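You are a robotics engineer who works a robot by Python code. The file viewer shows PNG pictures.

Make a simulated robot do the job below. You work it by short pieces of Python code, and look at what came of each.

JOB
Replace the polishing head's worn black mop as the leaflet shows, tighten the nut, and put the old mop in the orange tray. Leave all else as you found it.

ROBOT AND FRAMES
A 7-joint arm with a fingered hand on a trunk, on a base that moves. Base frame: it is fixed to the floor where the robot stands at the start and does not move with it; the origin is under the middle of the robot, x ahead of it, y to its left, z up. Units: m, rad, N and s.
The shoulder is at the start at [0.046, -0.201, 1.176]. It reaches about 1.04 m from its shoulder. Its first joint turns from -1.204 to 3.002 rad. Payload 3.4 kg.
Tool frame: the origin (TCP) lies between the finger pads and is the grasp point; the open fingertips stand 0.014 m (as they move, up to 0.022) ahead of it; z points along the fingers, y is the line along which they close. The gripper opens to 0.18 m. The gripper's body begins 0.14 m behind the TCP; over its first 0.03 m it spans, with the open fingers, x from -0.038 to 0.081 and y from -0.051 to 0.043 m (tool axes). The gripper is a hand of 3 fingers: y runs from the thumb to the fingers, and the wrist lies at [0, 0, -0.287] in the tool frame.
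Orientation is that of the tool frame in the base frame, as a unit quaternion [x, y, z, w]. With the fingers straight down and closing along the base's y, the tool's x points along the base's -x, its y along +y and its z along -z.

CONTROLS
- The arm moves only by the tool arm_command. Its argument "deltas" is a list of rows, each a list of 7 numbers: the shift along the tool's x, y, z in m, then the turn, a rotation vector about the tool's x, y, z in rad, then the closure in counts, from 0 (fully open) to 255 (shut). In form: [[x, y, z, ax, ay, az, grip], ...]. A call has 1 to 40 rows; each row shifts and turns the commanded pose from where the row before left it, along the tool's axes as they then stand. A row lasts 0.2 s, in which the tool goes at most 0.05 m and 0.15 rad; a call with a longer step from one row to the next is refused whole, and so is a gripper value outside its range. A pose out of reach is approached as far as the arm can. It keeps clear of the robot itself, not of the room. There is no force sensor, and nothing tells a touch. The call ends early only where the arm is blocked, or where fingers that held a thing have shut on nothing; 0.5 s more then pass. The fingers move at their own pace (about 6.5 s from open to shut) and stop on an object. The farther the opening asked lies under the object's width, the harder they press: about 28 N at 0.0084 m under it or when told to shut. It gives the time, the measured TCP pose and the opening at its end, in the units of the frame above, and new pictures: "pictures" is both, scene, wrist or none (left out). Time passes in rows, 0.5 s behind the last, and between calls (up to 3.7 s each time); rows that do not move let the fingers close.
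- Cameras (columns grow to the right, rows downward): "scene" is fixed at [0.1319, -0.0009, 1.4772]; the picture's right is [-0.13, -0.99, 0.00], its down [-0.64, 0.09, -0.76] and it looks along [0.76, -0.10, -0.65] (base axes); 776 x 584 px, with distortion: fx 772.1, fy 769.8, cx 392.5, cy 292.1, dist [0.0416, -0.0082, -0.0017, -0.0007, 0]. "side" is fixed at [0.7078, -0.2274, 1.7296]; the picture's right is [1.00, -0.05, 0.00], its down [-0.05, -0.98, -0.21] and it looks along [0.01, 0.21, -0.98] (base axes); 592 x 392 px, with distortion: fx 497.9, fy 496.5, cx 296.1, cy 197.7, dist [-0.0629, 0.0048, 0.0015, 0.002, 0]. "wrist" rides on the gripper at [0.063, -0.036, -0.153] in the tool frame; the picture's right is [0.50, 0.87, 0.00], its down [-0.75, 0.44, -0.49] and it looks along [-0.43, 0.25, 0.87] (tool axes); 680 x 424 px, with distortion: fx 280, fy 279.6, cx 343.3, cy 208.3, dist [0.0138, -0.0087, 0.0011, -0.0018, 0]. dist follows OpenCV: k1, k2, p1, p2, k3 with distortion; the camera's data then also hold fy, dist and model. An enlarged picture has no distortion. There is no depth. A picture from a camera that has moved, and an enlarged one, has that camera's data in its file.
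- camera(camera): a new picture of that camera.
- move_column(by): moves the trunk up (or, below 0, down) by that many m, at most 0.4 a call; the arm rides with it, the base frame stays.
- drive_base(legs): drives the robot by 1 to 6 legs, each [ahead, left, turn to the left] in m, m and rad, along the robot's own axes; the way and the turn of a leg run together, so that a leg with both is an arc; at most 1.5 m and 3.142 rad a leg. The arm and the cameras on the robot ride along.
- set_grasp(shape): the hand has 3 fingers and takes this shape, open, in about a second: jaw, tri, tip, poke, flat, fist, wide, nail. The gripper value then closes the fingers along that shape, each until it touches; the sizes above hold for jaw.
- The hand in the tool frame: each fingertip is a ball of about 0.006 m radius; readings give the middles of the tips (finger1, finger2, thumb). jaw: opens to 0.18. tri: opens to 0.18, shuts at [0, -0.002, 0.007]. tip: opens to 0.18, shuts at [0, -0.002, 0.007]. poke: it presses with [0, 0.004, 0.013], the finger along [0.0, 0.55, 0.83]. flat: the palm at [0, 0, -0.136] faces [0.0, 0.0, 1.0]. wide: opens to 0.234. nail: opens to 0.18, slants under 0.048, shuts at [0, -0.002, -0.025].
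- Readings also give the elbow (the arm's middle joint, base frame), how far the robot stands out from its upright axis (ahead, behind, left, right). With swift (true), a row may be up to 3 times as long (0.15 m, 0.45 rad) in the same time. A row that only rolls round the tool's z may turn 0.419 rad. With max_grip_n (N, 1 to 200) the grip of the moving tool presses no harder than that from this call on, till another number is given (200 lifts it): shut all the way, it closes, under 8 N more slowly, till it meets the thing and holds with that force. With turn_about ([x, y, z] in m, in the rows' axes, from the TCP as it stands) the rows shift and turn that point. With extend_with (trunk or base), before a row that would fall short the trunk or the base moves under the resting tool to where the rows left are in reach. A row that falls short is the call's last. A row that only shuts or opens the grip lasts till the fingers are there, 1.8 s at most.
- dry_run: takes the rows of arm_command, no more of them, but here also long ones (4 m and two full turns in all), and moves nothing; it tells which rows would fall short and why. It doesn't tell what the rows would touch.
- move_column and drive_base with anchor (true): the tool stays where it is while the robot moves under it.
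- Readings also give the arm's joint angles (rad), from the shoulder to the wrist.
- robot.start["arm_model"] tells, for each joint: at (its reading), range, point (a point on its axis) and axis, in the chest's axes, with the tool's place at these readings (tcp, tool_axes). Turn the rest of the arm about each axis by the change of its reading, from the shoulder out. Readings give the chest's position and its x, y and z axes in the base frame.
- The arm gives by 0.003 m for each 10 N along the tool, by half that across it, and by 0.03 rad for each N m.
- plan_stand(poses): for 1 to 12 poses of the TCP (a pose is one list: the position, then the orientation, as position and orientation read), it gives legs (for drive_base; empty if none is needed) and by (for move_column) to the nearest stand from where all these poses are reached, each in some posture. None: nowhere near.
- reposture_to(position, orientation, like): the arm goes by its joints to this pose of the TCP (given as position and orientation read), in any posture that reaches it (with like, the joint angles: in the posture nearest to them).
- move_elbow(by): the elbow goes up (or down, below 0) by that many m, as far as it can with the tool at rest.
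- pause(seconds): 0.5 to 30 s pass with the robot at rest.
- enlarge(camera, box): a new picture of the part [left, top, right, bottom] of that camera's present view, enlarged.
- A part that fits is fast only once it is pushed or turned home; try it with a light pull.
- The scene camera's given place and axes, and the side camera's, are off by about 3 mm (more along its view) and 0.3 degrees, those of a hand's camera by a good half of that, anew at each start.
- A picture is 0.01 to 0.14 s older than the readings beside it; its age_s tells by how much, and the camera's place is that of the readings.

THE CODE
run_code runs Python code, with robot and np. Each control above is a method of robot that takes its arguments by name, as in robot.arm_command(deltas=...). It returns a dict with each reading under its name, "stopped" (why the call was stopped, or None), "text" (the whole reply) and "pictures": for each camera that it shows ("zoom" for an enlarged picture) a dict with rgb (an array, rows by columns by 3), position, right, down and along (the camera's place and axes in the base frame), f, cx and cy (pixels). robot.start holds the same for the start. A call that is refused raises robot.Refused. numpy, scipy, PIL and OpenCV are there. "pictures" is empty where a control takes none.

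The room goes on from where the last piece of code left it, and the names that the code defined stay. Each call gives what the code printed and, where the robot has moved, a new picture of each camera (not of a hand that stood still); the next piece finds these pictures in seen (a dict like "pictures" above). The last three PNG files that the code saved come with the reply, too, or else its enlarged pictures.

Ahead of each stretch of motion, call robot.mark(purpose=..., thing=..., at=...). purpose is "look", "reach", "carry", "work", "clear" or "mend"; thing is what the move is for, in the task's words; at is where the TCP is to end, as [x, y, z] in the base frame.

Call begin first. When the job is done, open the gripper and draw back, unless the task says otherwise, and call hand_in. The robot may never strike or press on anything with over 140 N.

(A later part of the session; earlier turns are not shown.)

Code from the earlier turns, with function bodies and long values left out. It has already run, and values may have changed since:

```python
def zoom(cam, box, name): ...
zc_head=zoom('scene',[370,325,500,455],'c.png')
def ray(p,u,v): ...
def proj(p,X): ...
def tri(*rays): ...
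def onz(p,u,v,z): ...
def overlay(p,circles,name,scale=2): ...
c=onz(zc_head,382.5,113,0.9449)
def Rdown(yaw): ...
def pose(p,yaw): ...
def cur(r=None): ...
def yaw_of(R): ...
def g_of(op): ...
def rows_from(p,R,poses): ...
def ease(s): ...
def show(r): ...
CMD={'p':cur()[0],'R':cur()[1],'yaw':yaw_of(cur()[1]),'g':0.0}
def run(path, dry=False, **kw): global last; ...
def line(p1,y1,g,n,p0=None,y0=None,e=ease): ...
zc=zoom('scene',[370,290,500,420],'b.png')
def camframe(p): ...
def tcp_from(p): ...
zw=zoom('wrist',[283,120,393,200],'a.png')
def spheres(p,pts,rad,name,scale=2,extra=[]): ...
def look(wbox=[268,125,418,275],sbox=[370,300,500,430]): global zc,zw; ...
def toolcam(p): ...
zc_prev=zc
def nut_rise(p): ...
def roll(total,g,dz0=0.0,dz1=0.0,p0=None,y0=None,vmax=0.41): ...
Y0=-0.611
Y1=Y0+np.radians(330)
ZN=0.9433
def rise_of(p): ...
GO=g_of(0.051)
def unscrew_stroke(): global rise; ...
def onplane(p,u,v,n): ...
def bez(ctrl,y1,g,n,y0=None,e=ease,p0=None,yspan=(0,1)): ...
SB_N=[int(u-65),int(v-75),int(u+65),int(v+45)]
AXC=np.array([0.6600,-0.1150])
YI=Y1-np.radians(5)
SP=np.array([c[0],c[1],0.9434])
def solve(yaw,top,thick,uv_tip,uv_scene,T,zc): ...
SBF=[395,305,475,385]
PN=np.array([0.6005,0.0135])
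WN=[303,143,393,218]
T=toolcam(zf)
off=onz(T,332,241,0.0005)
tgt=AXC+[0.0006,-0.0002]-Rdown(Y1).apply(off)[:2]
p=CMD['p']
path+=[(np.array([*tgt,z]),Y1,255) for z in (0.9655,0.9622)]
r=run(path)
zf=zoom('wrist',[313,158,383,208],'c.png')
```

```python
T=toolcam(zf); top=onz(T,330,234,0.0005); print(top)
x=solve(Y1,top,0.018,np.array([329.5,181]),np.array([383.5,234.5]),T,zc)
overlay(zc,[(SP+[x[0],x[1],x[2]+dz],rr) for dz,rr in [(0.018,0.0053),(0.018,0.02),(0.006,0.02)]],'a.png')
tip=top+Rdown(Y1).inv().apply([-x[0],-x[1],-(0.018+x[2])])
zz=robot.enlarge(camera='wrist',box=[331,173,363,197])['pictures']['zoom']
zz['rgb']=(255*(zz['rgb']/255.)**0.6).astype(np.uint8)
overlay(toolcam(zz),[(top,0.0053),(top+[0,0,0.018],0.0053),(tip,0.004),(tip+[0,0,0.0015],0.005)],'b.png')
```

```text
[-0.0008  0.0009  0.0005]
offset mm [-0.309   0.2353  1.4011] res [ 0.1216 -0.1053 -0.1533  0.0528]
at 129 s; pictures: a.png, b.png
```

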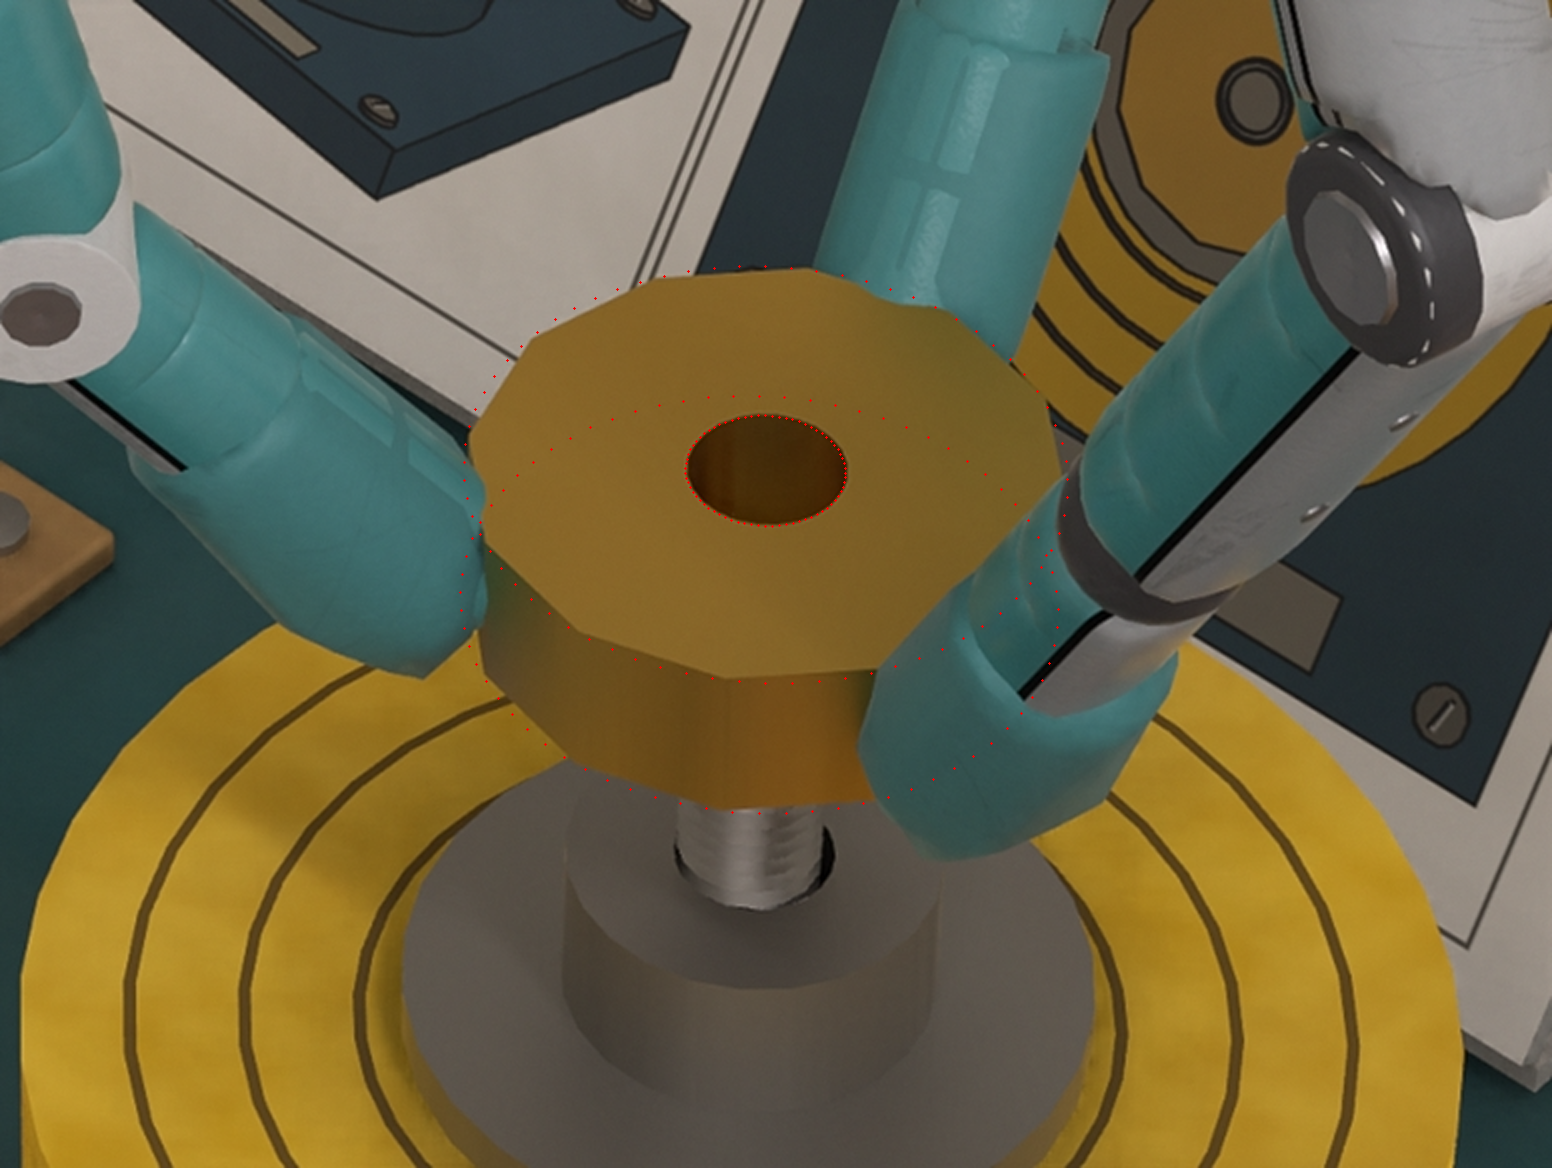

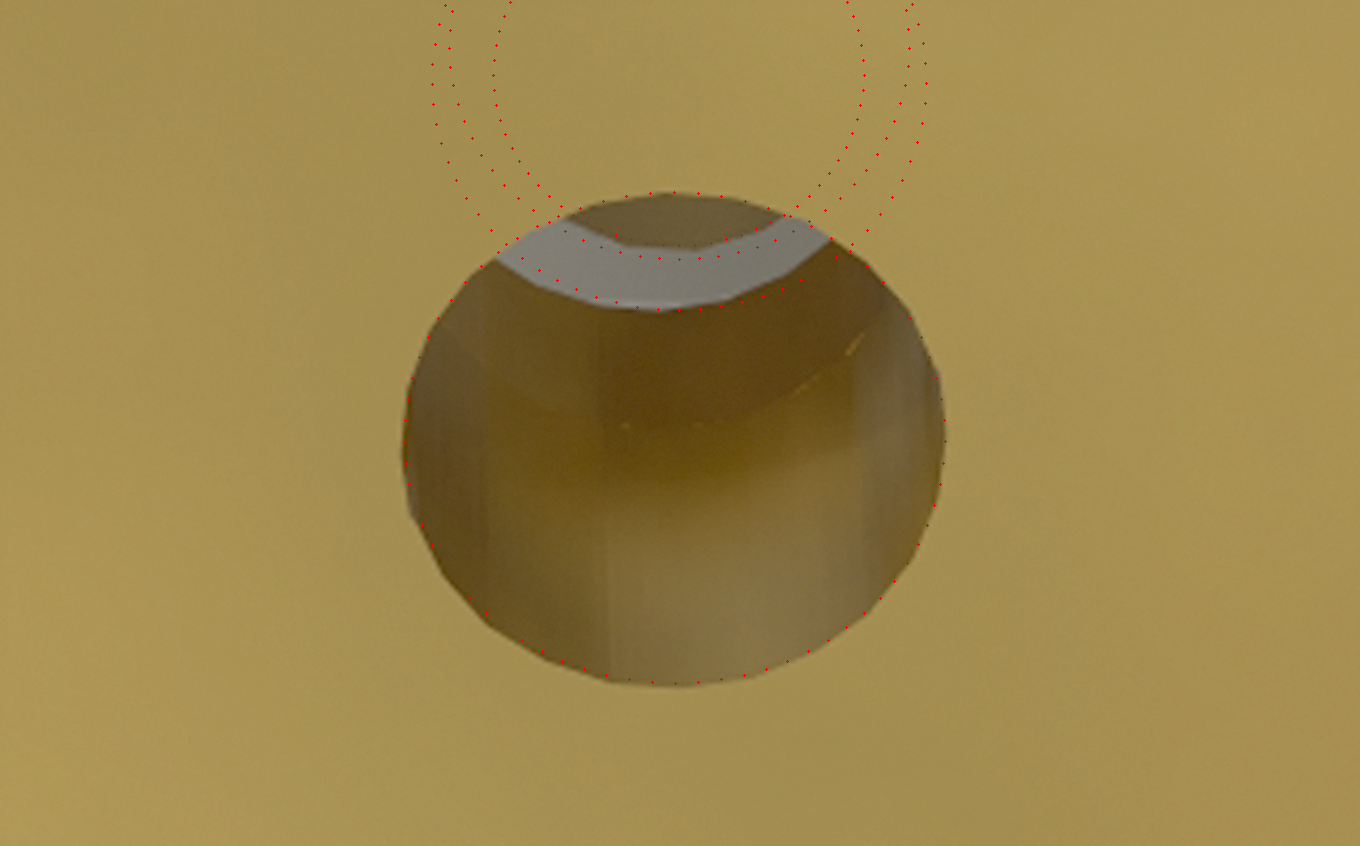

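```python
p=CMD['p']+[0.0003,-0.0001,0]
r=run([(p+[0,0,-dz],Y1,255) for dz in (0.001,0.0025,0.004,0.0055)])
look(sbox=SBF)
zf=zoom('wrist',[313,158,383,208],'c.png')
print(proj(zc,SP+[0,0,0.018+0.0014-0.0055]))
```

```text
stopped None t 130.5 p [ 0.6603 -0.1145  0.9568] yaw -1.136 z [ 0.0051 -0.0032 -1.    ] op 0.0347
 tips [[0.0205, 0.013, 0.0065], [-0.0209, 0.012, 0.0079], [0.0008, -0.0223, 0.0075]]  q [1.77, 0.995, -1.525, 1.873, -1.482, 1.684, -2.894] elbow [0.4009, -0.3548, 1.2022]
cam tcp [ 0.6587 -0.1141  0.957 ] -1.137 [ 0.0059 -0.0009 -1.    ] f 789.8 340.5 235.2
c.png {'position': array([ 0.6006, -0.0721,  1.1093]), 'right': array([0.5757, 0.8177, 0.001 ]), 'down': array([ 0.7099, -0.5004,  0.4958]), 'along': array([ 0.4059, -0.2847, -0.8685]), 'f': 2368.0, 'cx': 300.0, 'cy': 426.1, 'age_s': 0.019, 'rgb': (423, 680, 3)}
[[382.2471 263.0955]]
at 130 s; pictures: scene, wrist, side, a.png, b.png, c.png
```

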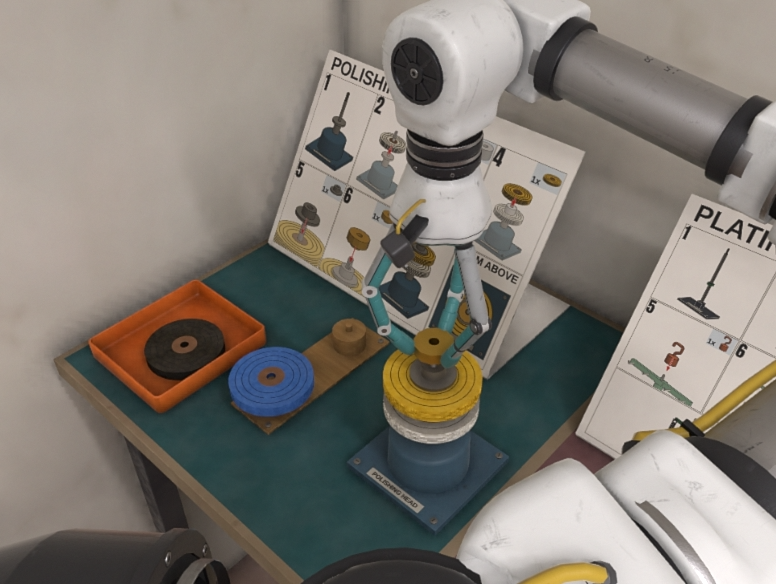

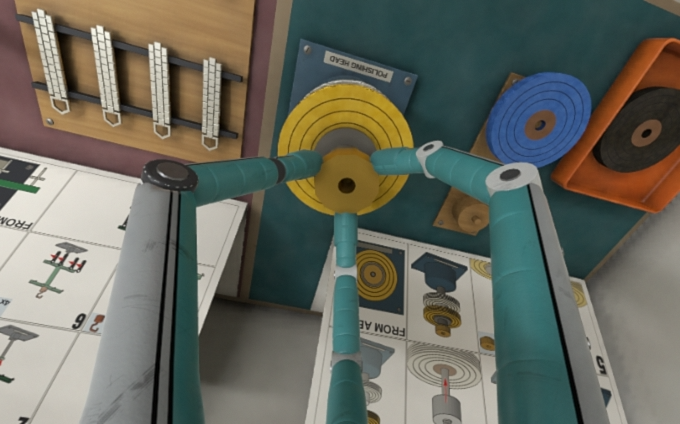

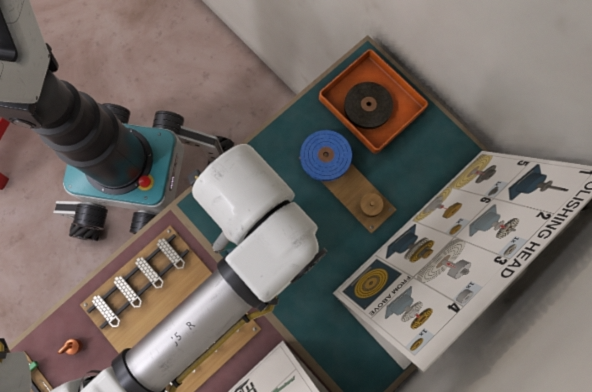

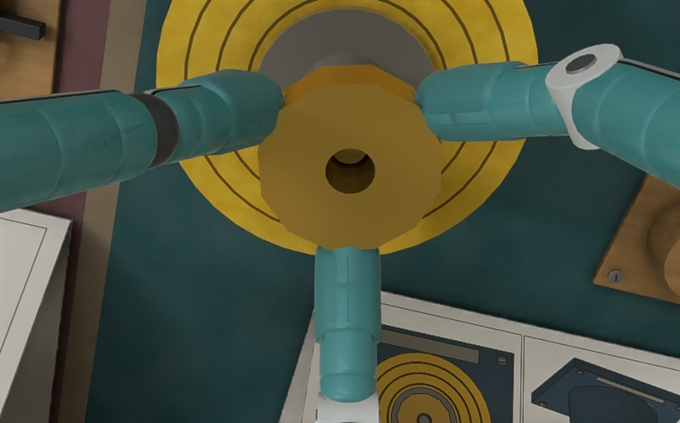

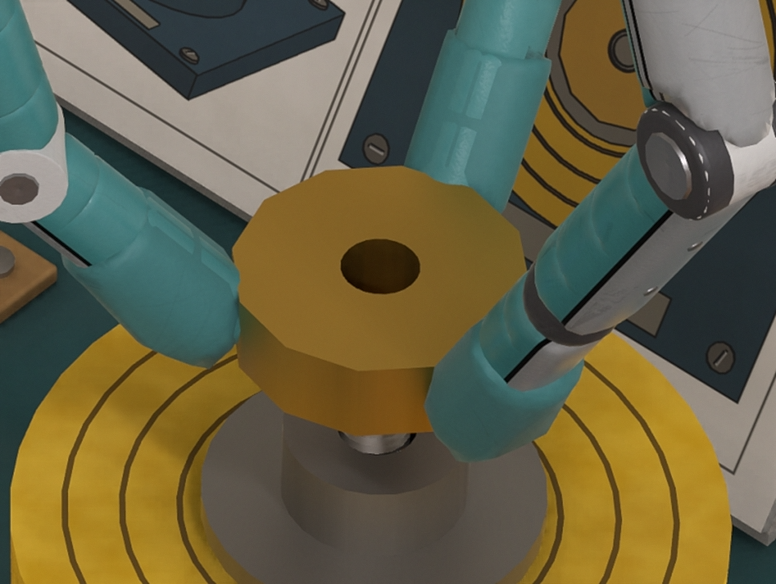

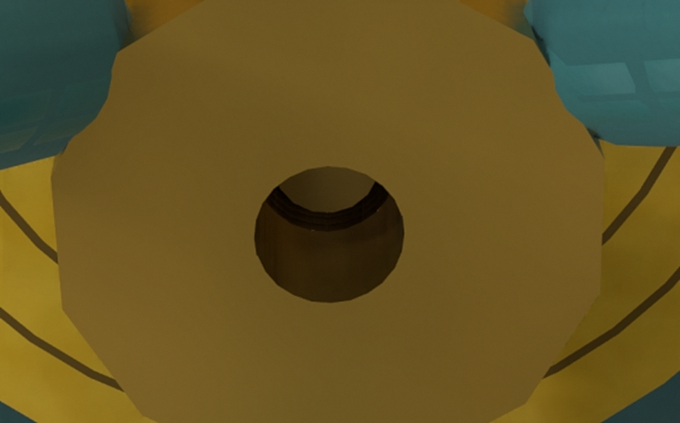

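```python
T=toolcam(zf); top=onz(T,329,234.5,0.0005)
x=solve(Y1,top,0.018,np.array([327,212]),np.array([380.3,266]),T,zc)
rise=0.9434+x[2]-0.927; print(rise)
p=CMD['p']+[-x[0]*0.7,-x[1]*0.7,0]
r=run(line(p+[0,0,-(rise-0.005)],Y1,255,4,p0=p))
look()
rise=0.006
rise=rise_of(zc); print(rise)
zf=zoom('wrist',[313,158,383,208],'c.png')
```

```text
offset mm [-0.2707  0.3891 -4.3728] res [ 0.0655 -0.0598 -0.0864  0.0324]
0.012027190133756194
stopped None t 131.6 p [ 0.6624 -0.1141  0.9497] yaw -1.136 z [ 0.0044 -0.0005 -1.    ] op 0.0346
 tips [[0.0205, 0.013, 0.0065], [-0.0209, 0.012, 0.0079], [0.0008, -0.0223, 0.0075]]  q [1.758, 0.997, -1.529, 1.873, -1.491, 1.674, -2.897] elbow [0.405, -0.3559, 1.1995]
cam tcp [ 0.6599 -0.1153  0.9489] -1.136 [ 0.0077  0.0005 -1.    ] f 789.8 340.5 235.2
0.005973120748866146
c.png {'position': array([ 0.6015, -0.0736,  1.1012]), 'right': array([0.5747, 0.8184, 0.0031]), 'down': array([ 0.7096, -0.5002,  0.4963]), 'along': array([ 0.4078, -0.2831, -0.8682]), 'f': 2368.0, 'cx': 300.0, 'cy': 426.1, 'age_s': 0.033, 'rgb': (423, 680, 3)}
at 132 s; pictures: scene, wrist, side, a.png, b.png, c.png
```

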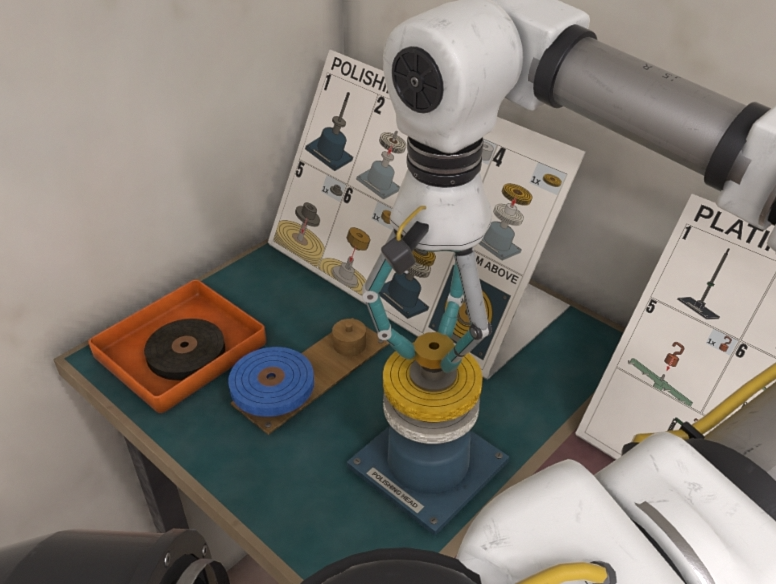

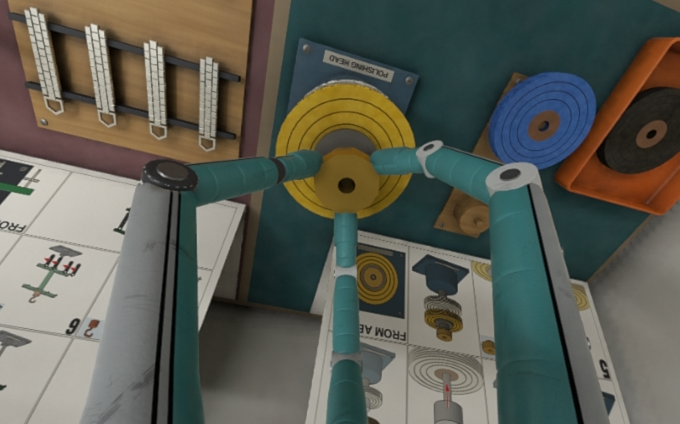

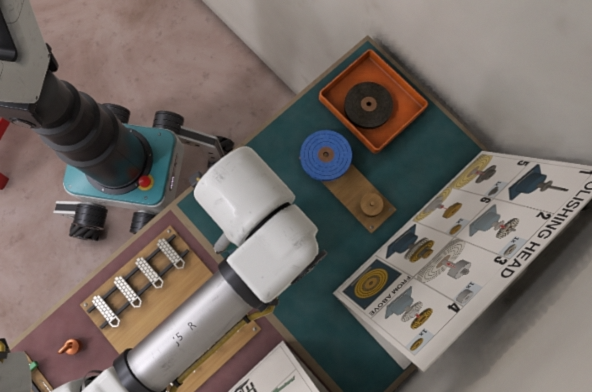

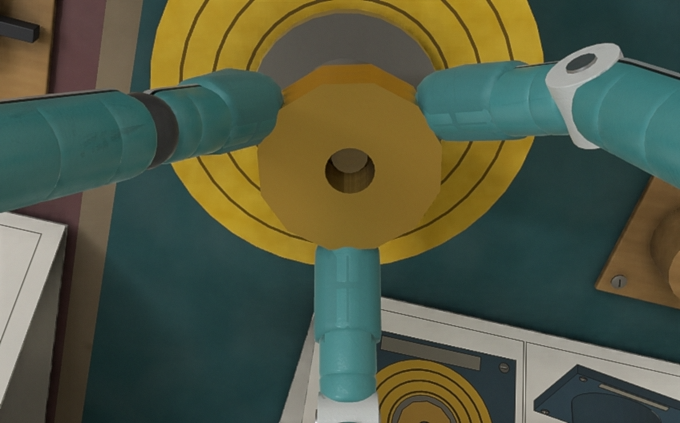

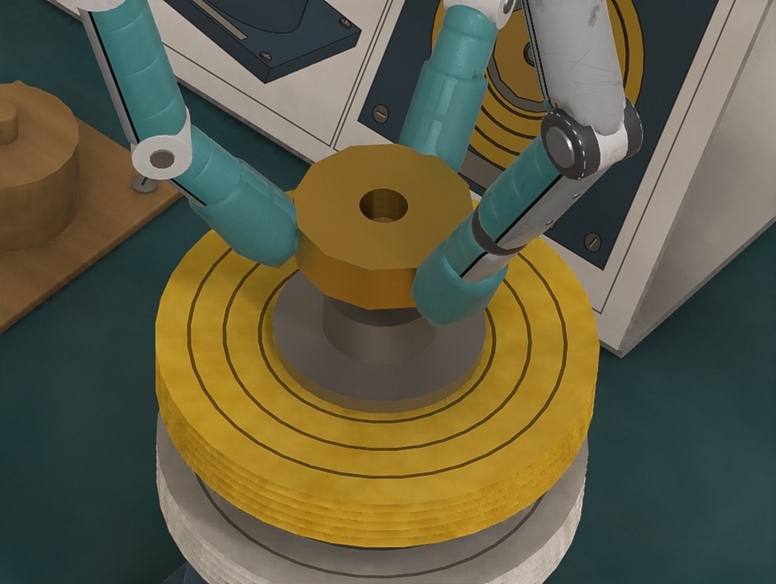

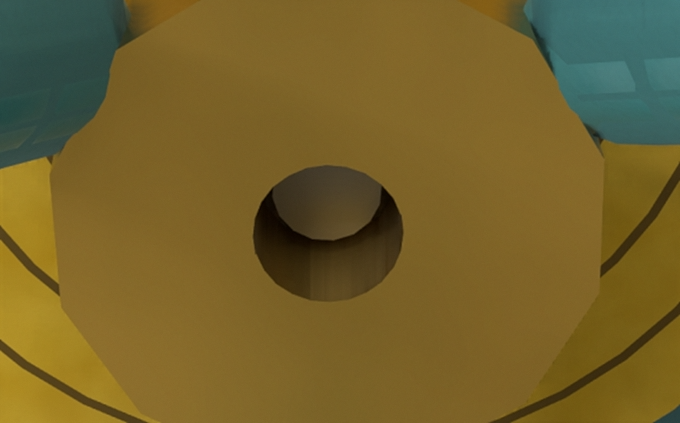

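```python
ta=np.array([-0.0009,0.0007,0.0])
robot.mark(purpose='work',thing='nut',at=list(map(float,CMD['p']+[0,0,-0.0014])))
p_before=CMD['p'].copy()
path=roll(Y0-Y1,255,-0.0008,-0.0004)
try:
    r=run(path,turn_about=list(ta))
    CMD['p']=CMD['p']+Rdown(Y1).apply(ta)-Rdown(Y0).apply(ta)
    look()
    rise=0.0045; rise=rise_of(zc); print(rise)
except robot.Refused as e:
    print('refused',e)
print(CMD, p_before+Rdown(Y1).apply(ta))
```

```text
stopped None t 135.3 p [ 0.661  -0.1162  0.9482] yaw -0.611 z [ 0.0006  0.0019 -1.    ] op 0.0346
 tips [[0.0205, 0.013, 0.0065], [-0.0199, 0.0135, 0.0052], [0.0008, -0.0223, 0.0075]]  q [1.859, 1.0, -1.663, 1.869, -1.449, 1.611, 2.848] elbow [0.4007, -0.3541, 1.2213]
cam tcp [ 0.6599 -0.1166  0.9499] -0.612 [ 0.0036  0.004  -1.    ] f 789.8 340.5 235.2
0.004533116473337576
{'p': array([ 0.6599, -0.1157,  0.9485]), 'R': Rotation.from_matrix(array([[-0.8191,  0.5737,  0.    ],
                            [ 0.5737,  0.8191,  0.    ],
                            [ 0.    ,  0.    , -1.    ]])), 'yaw': np.float64(-0.6109999999999995), 'g': 255} [ 0.6611 -0.1156  0.9497]
at 135 s; pictures: scene, wrist, side, a.png, b.png
```

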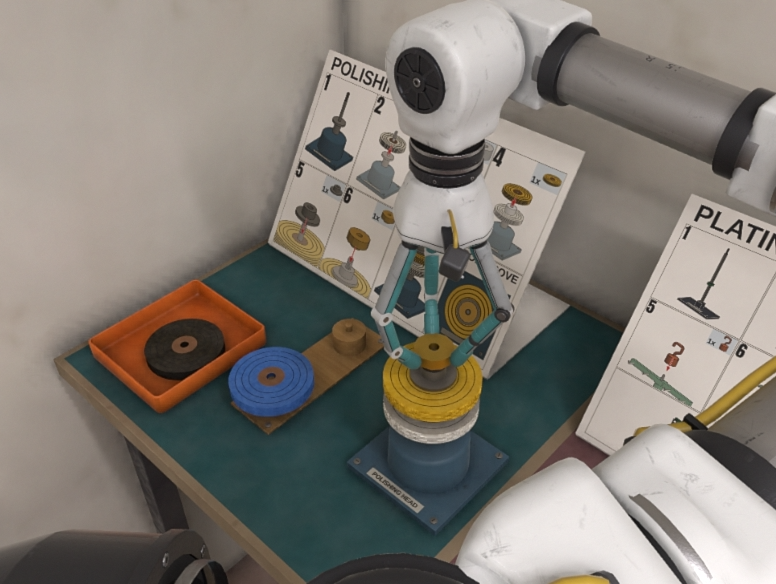

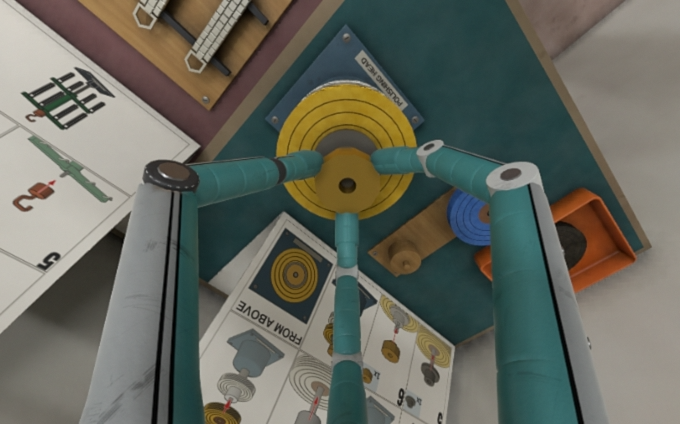

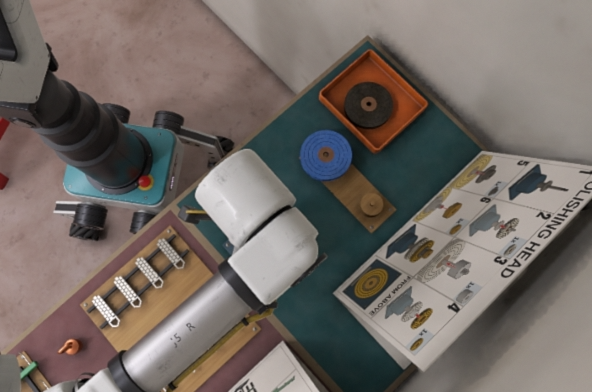

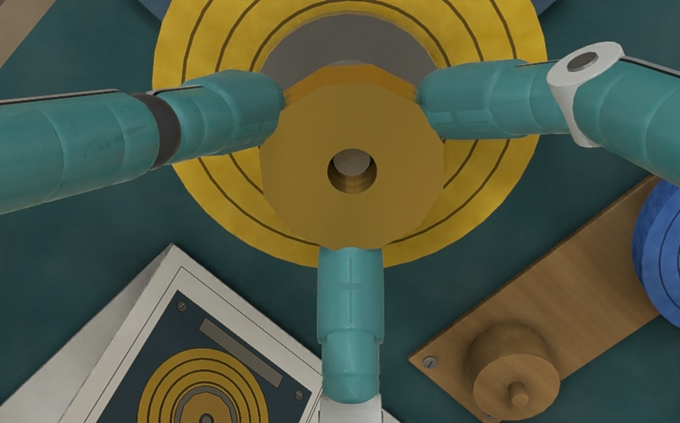

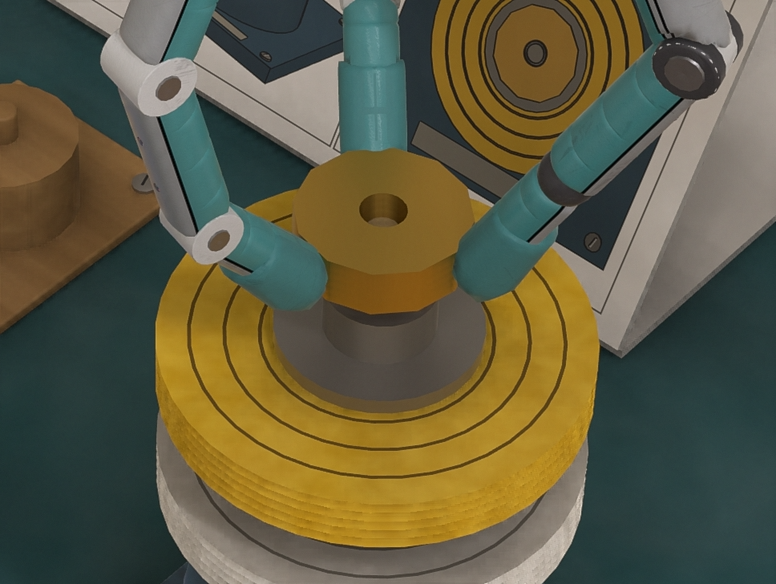

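```python
from scipy.ndimage import map_coordinates, gaussian_filter
def nut_fit(p,z0):
    # height from the bore's rim, angle (mod 30 deg) from the top face's outline
    im=gaussian_filter(p['rgb'].astype(float),(0.8,0.8,0))
    def samp(X):
        uv=proj(p,X); return np.stack([map_coordinates(im[...,k],[uv[:,1],uv[:,0]],order=1) for k in range(3)],1)
    t=np.linspace(0,2*np.pi,60,endpoint=False); ring=np.c_[np.cos(t),np.sin(t),0*t]
    zs=np.arange(z0-0.002,z0+0.002,0.00002)
    sc=[np.abs(samp([c[0],c[1],0.9449+z]+0.00555*ring)-samp([c[0],c[1],0.9449+z]+0.00505*ring)).sum() for z in zs]
    z=zs[int(np.argmax(sc))]
    t=np.radians(np.arange(0,360,1.5)); ring=np.c_[np.cos(t),np.sin(t),0*t]
    An=np.arange(0,30,0.25); s2=[]
    for a in An:
        rr=0.02*np.cos(np.pi/12)/np.cos((t-np.radians(a))%(np.pi/6)-np.pi/12)
        C=np.array([c[0],c[1],0.9449+z])
        s2.append(np.sqrt(np.abs(samp(C+(rr+0.0002)[:,None]*ring)-samp(C+(rr-0.0002)[:,None]*ring)).sum(1)).sum())
    return z,An[int(np.argmax(s2))]
print('start',nut_fit(zc_prev,0),nut_fit(zc_head,0),'now',nut_fit(zc,0.0046))
rise=nut_fit(zc,0.0046)[0]
AX=np.array([0.6610,-0.1154])
def screw_stroke(ya,yb,force=16):
    global rise
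    p=CMD['p'].copy(); y=CMD['yaw']
    dz=0.0015*(ya-yb)/(2*np.pi)
    robot.mark(purpose='work',thing='nut',at=[*map(float,AX),float(ZN+rise-dz)])
    path=[(p,y,GO)]
    q=np.array([*AX,ZN+rise+0.0003])
    path+=roll(ya-y,GO,p0=q)
    path+=[(q,ya,255)]
    path+=roll(yb-ya,255,-dz/2,-dz/2,p0=q,y0=ya)
    r=run(path,max_grip_n=force)
    look()
    new,ang=nut_fit(zc,rise-dz); print('rise %.2f mm, step %.2f, corner at %.1f'%(new*1000,(new-rise)*1000,ang))
    ok=abs(new-rise+dz)<0.0002 and not r['stopped']
    rise=new
    return ok
for k in range(2):
    ok=screw_stroke(Y1,Y0)
    if not ok: break
```

```text
start (np.float64(2.0000000000005257e-05), np.float64(9.75)) (np.float64(6.000000000000536e-05), np.float64(9.75)) now (np.float64(0.004700000000000005), np.float64(13.25))
stopped None t 144.9 p [ 0.6621 -0.1167  0.9464] yaw -0.614 z [ 0.0063  0.0001 -1.    ] op 0.0365
 tips [[0.0199, 0.0136, 0.0075], [-0.0186, 0.012, 0.0071], [-0.0002, -0.0221, 0.0057]]  q [1.864, 1.0, -1.669, 1.873, -1.452, 1.606, 2.852] elbow [0.4016, -0.3569, 1.2216]
cam tcp [ 0.6611 -0.1173  0.9476] -0.612 [ 0.0085  0.001  -1.    ] f 789.8 340.5 235.2
rise 3.35 mm, step -1.35, corner at 12.8
stopped None t 154.4 p [ 0.662  -0.116   0.9456] yaw -0.609 z [ 0.  0. -1.] op 0.0359
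 tips [[0.0203, 0.0121, 0.0062], [-0.0186, 0.012, 0.0071], [-0.0002, -0.0221, 0.0057]]  q [1.854, 0.993, -1.672, 1.864, -1.454, 1.602, 2.847] elbow [0.3995, -0.3561, 1.2201]
cam tcp [ 0.6607 -0.1168  0.9448] -0.609 [ 0.0018  0.0021 -1.    ] f 789.8 340.5 235.2
rise 1.97 mm, step -1.38, corner at 13.5
at 154 s; pictures: scene, wrist, side, a.png, b.png
```

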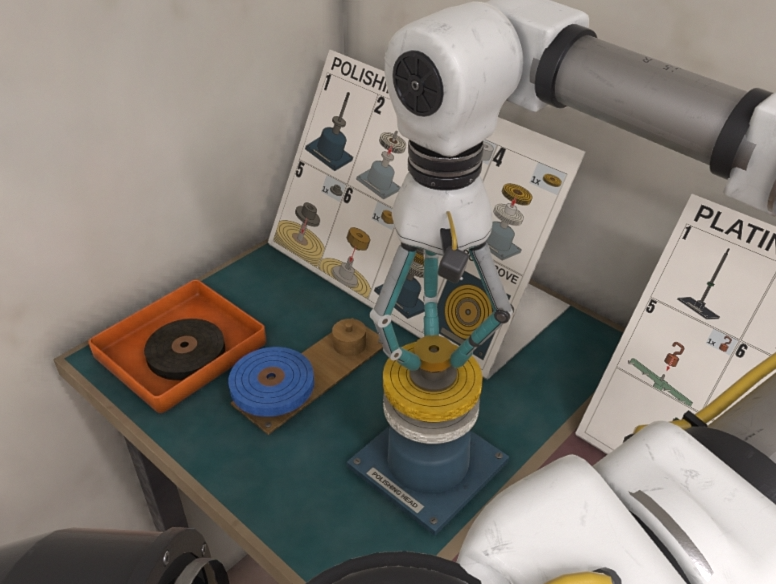

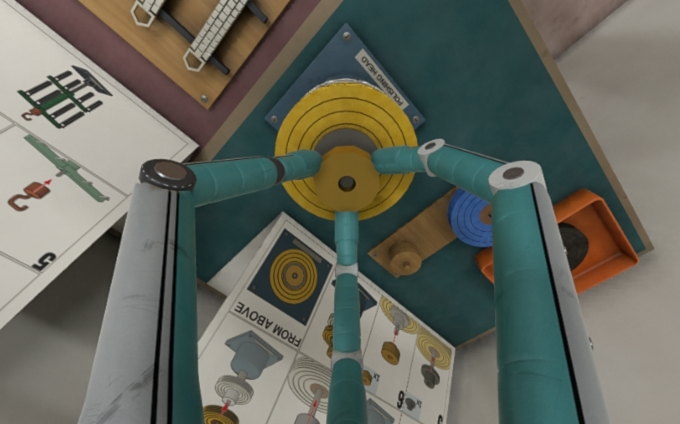

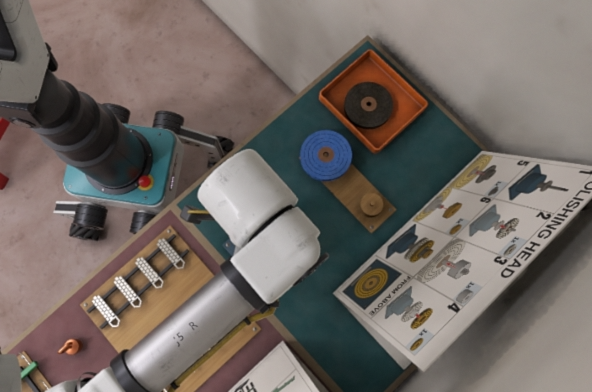

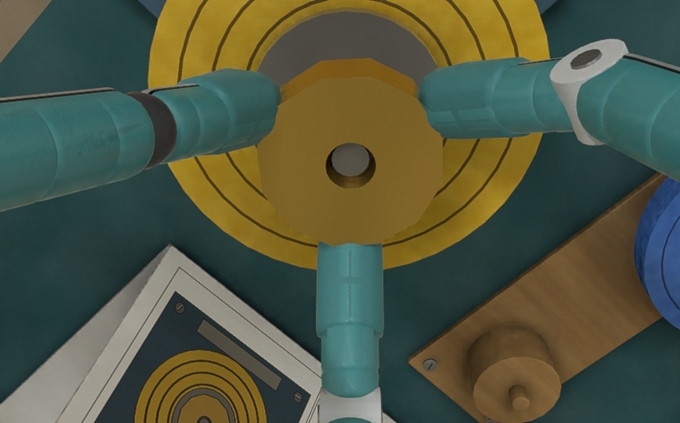

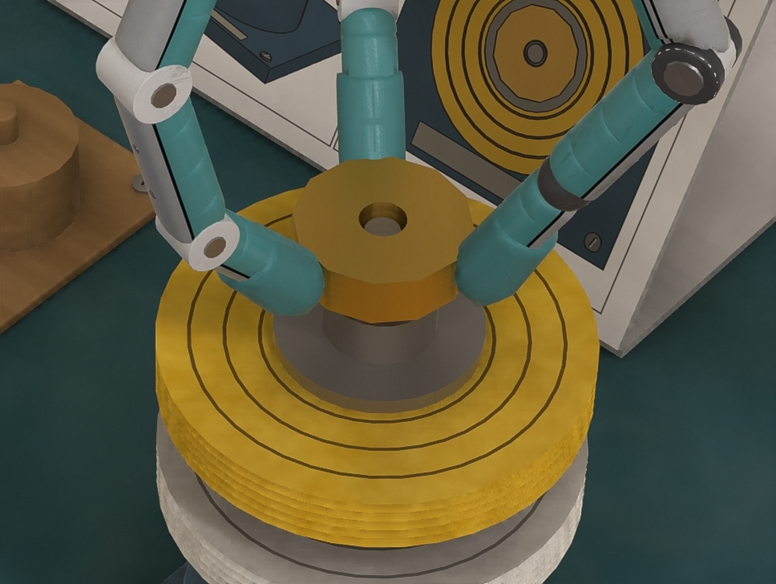

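```python
ok=screw_stroke(Y1,Y0)
if ok:
    ya=Y0+np.radians(213); yb=ya-np.radians(115)
    ok=screw_stroke(ya,yb,force=200)
print(ok)
```

```text
stopped None t 163.9 p [ 0.6626 -0.1154  0.9434] yaw -0.609 z [ 0.0044  0.0007 -1.    ] op 0.037
 tips [[0.0207, 0.0118, 0.0066], [-0.0189, 0.0114, 0.0076], [0.0001, -0.0231, 0.0055]]  q [1.852, 0.997, -1.663, 1.873, -1.457, 1.604, 2.85] elbow [0.4022, -0.3573, 1.2156]
cam tcp [ 0.6612 -0.116   0.9441] -0.610 [ 0.0075  0.003  -1.    ] f 789.8 340.5 235.2
rise 0.58 mm, step -1.39, corner at 13.0
stopped None t 170.9 p [ 0.6631 -0.1155  0.944 ] yaw 1.098 z [ 0.0007  0.0027 -1.    ] op 0.037
 tips [[0.0183, 0.011, 0.006], [-0.0199, 0.0124, 0.0069], [-0.0007, -0.0227, 0.0062]]  q [1.813, 1.0, -1.614, 1.866, -1.468, 1.627, 1.138] elbow [0.402, -0.3587, 1.2094]
cam tcp [ 0.6645 -0.1175  0.9436] 1.099 [-0.0035  0.0056 -1.    ] f 789.8 340.5 235.2
rise 0.10 mm, step -0.48, corner at 18.8
True
at 171 s; pictures: scene, wrist, side, a.png, b.png
```

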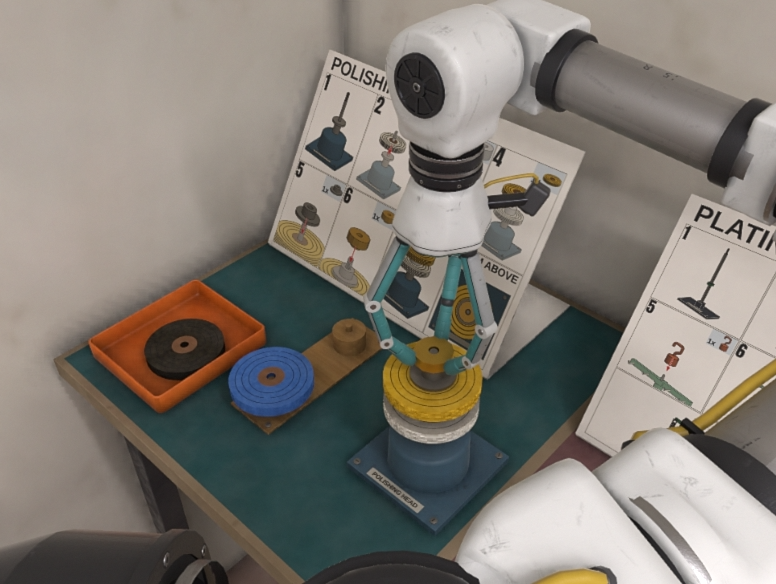

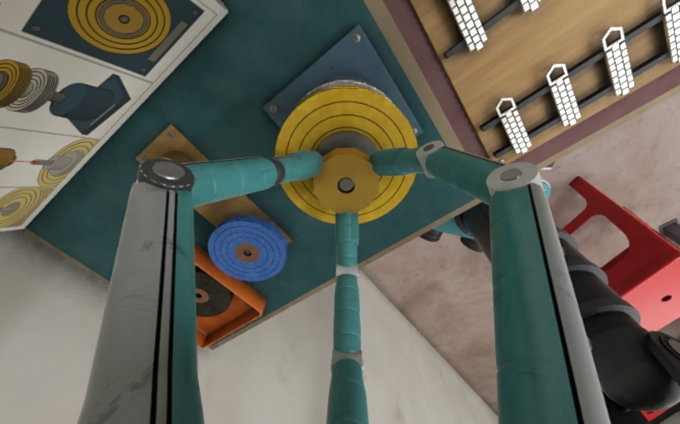

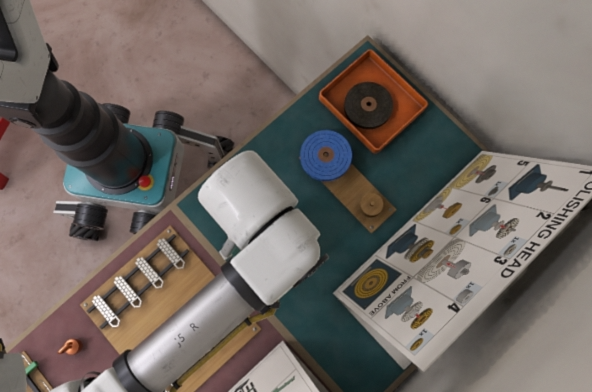

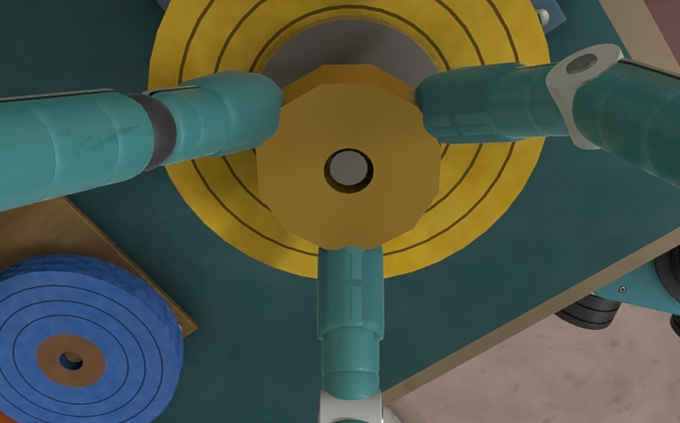

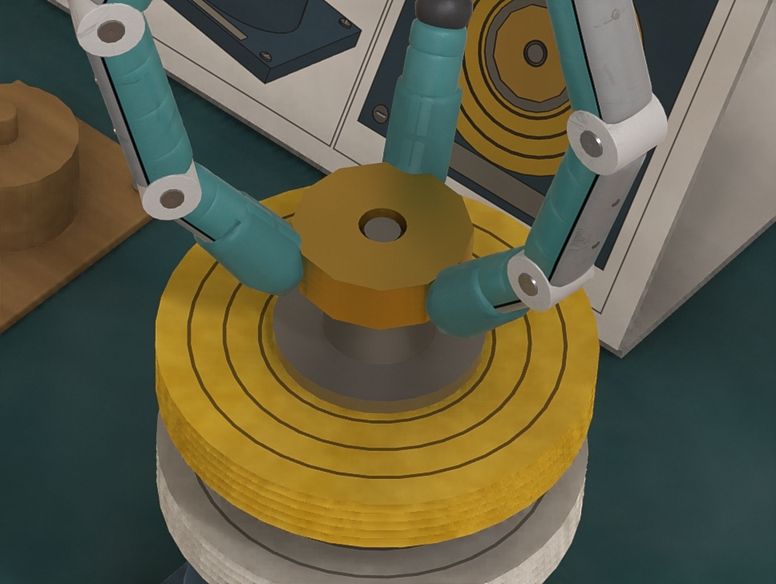

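```python
def tighten(deg,n):
    robot.mark(purpose='work',thing='nut',at=list(map(float,CMD['p'])))
    r=run(line(CMD['p'],CMD['yaw']-np.radians(deg),255,n,e=lambda s:s))
    look()
    print('cmd yaw %.3f'%CMD['yaw'],nut_fit(zc,0))
tighten(26,6)
```

```text
stopped None t 172.6 p [ 0.6626 -0.1152  0.9438] yaw 0.647 z [-0.0019 -0.0006 -1.    ] op 0.037
 tips [[0.0183, 0.011, 0.006], [-0.0189, 0.0117, 0.007], [-0.0007, -0.0227, 0.0062]]  q [1.831, 0.995, -1.639, 1.866, -1.463, 1.621, 1.593] elbow [0.4009, -0.3582, 1.2152]
cam tcp [ 0.662  -0.1173  0.9425] 0.648 [-0.0039  0.0009 -1.    ] f 789.8 340.5 235.2
cmd yaw 0.646 (np.float64(5.204170427930421e-18), np.float64(23.75))
at 173 s; pictures: scene, wrist, side, a.png, b.png
```

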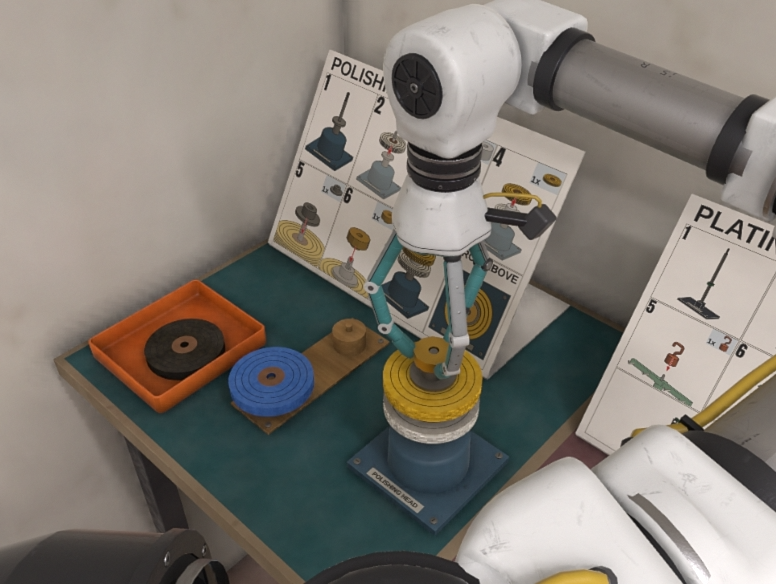

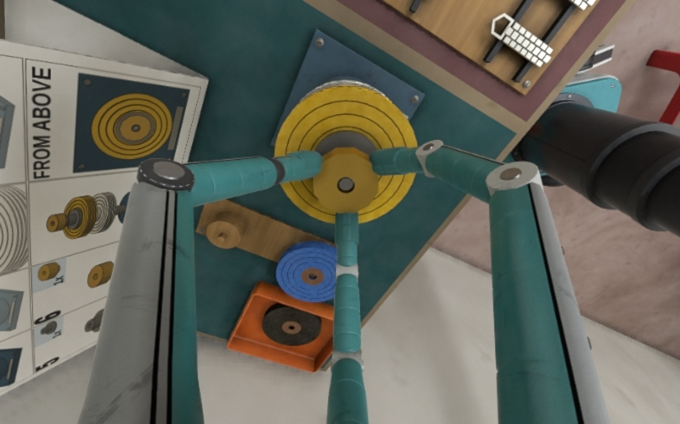

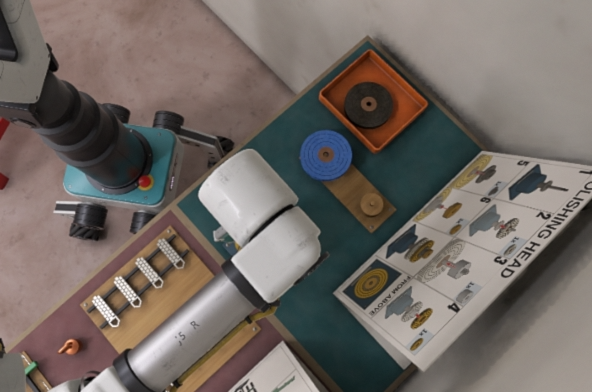

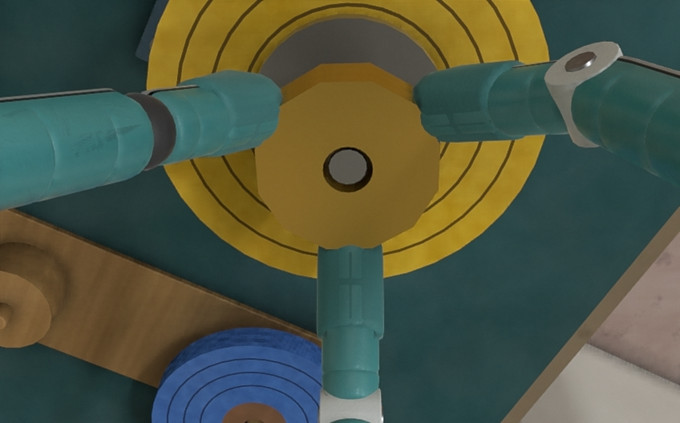

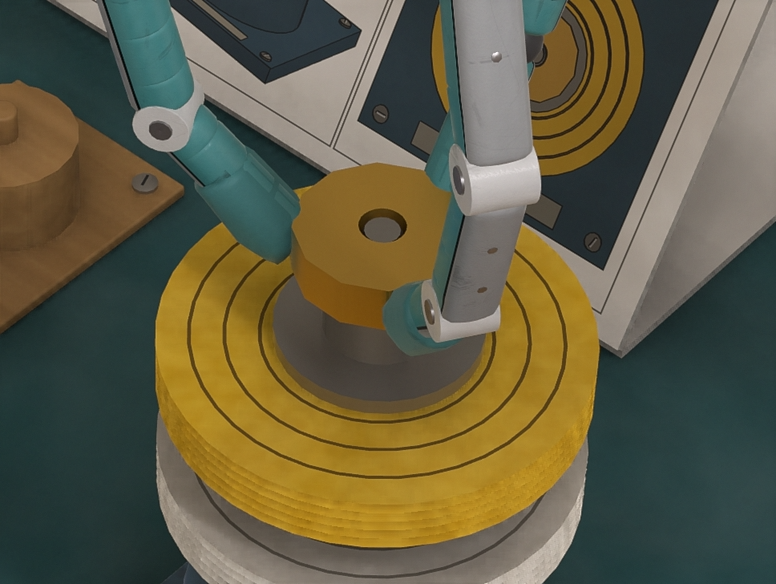

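```python
tighten(22,6)
```

```text
stopped None t 174.1 p [ 0.6625 -0.1155  0.943 ] yaw 0.269 z [ 0.0037  0.0025 -1.    ] op 0.037
 tips [[0.0183, 0.011, 0.006], [-0.019, 0.0115, 0.0064], [-0.0007, -0.0227, 0.0062]]  q [1.827, 0.998, -1.634, 1.869, -1.466, 1.618, 1.972] elbow [0.4018, -0.3588, 1.2133]
cam tcp [ 0.6628 -0.117   0.9431] 0.268 [ 0.0014  0.0041 -1.    ] f 789.8 340.5 235.2
cmd yaw 0.262 (np.float64(-0.002), np.float64(2.75))
at 174 s; pictures: scene, wrist, side, a.png, b.png
```

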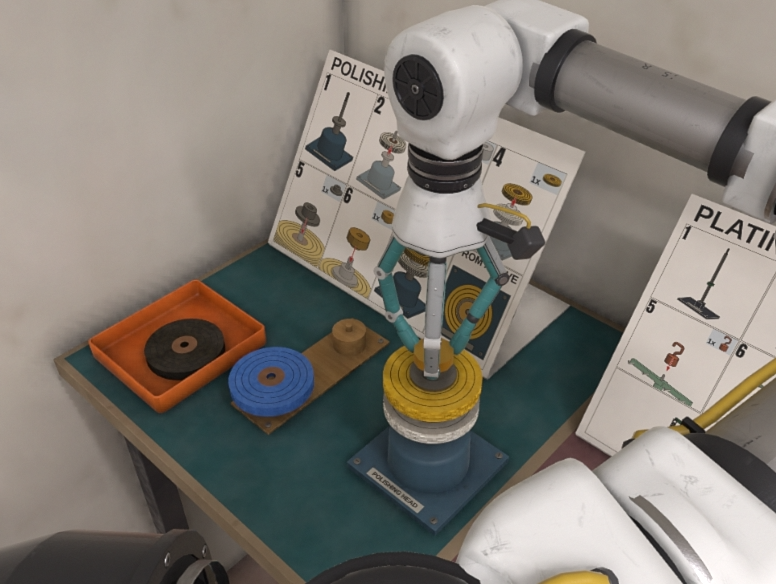

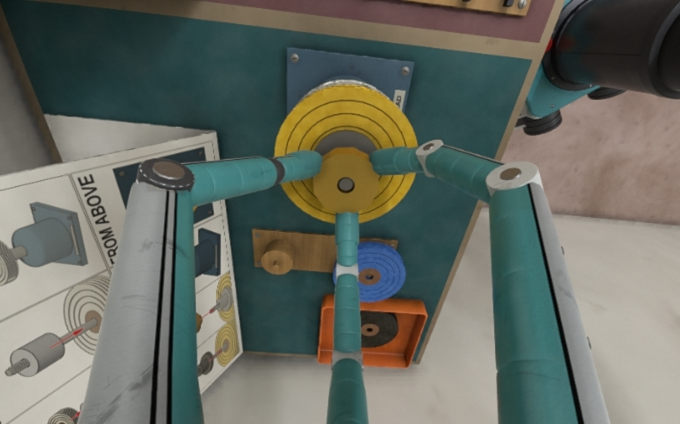

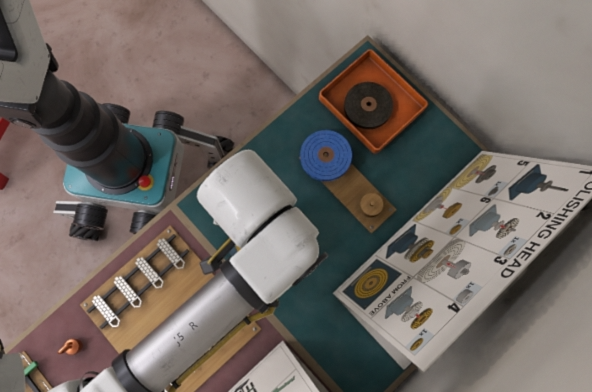

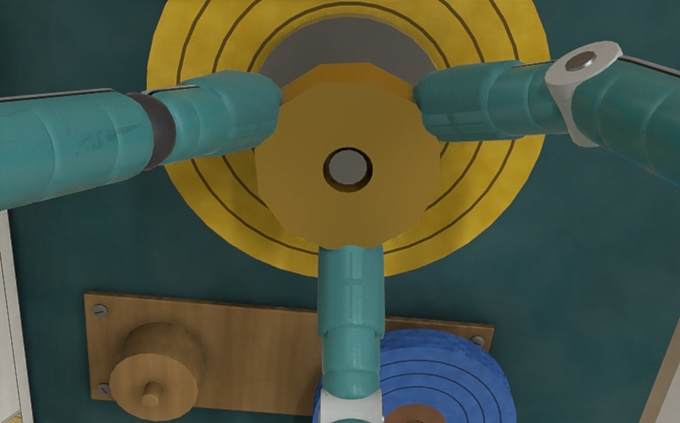

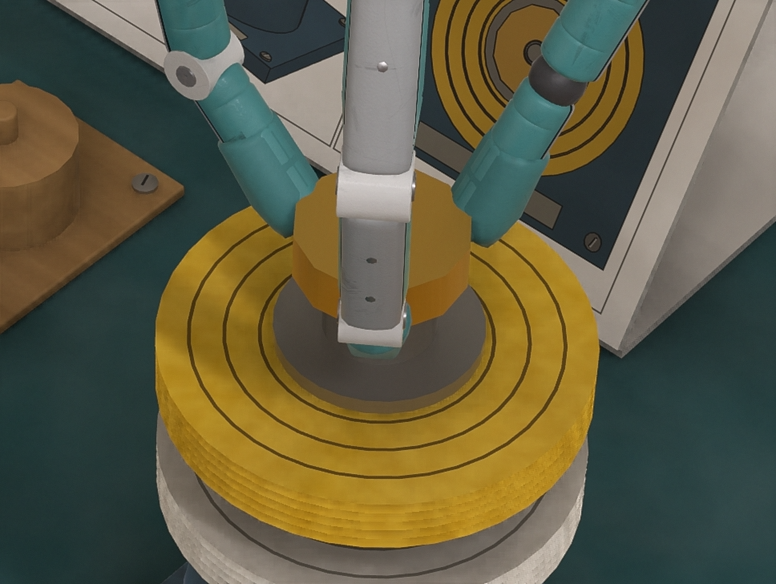

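```python
def nut_in_hand(p,uv):
    Tz=toolcam(p); im=gaussian_filter(p['rgb'].astype(float),(0.8,0.8,0))
    def samp(X):
        q=proj(Tz,X); return np.stack([map_coordinates(im[...,k],[q[:,1],q[:,0]],order=1) for k in range(3)],1)
    t=np.radians(np.arange(0,360,1.5)); ring=np.c_[np.cos(t),np.sin(t),0*t]; best=(0,)
    for z in (0,0.001,0.002,-0.001,-0.002):
      for du in (-1,0,1):
        for dv in (-1,0,1):
          C=onz(Tz,uv[0]+du,uv[1]+dv,z)
          for a in np.arange(0,30,0.5):
            rr=0.02*np.cos(np.pi/12)/np.cos((t-np.radians(a))%(np.pi/6)-np.pi/12)
            s=np.sqrt(np.abs(samp(C+(rr+0.0002)[:,None]*ring)-samp(C+(rr-0.0002)[:,None]*ring)).sum(1)).sum()
            if s>best[0]: best=(s,a,z,du,dv)
    return best[1:]
print(nut_in_hand(zw,(348,170)))
tighten(20,6)
print(nut_in_hand(zw,(348,170)))
```

```text
(np.float64(13.5), -0.001, -1, 0)
stopped None t 175.8 p [ 0.663  -0.1153  0.9429] yaw -0.078 z [-0.0019  0.0021 -1.    ] op 0.0369
 tips [[0.0196, 0.0095, 0.0061], [-0.0184, 0.0115, 0.0059], [-0.0007, -0.0227, 0.0062]]  q [1.848, 0.993, -1.662, 1.862, -1.454, 1.609, 2.314] elbow [0.4017, -0.3578, 1.2161]
cam tcp [ 0.6614 -0.1171  0.9432] -0.079 [-0.0032  0.0036 -1.    ] f 789.8 340.5 235.2
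cmd yaw -0.087 (np.float64(-0.00015999999999999522), np.float64(17.5))
(np.float64(12.5), -0.001, 0, -1)
at 176 s; pictures: scene, wrist, side, a.png, b.png
```

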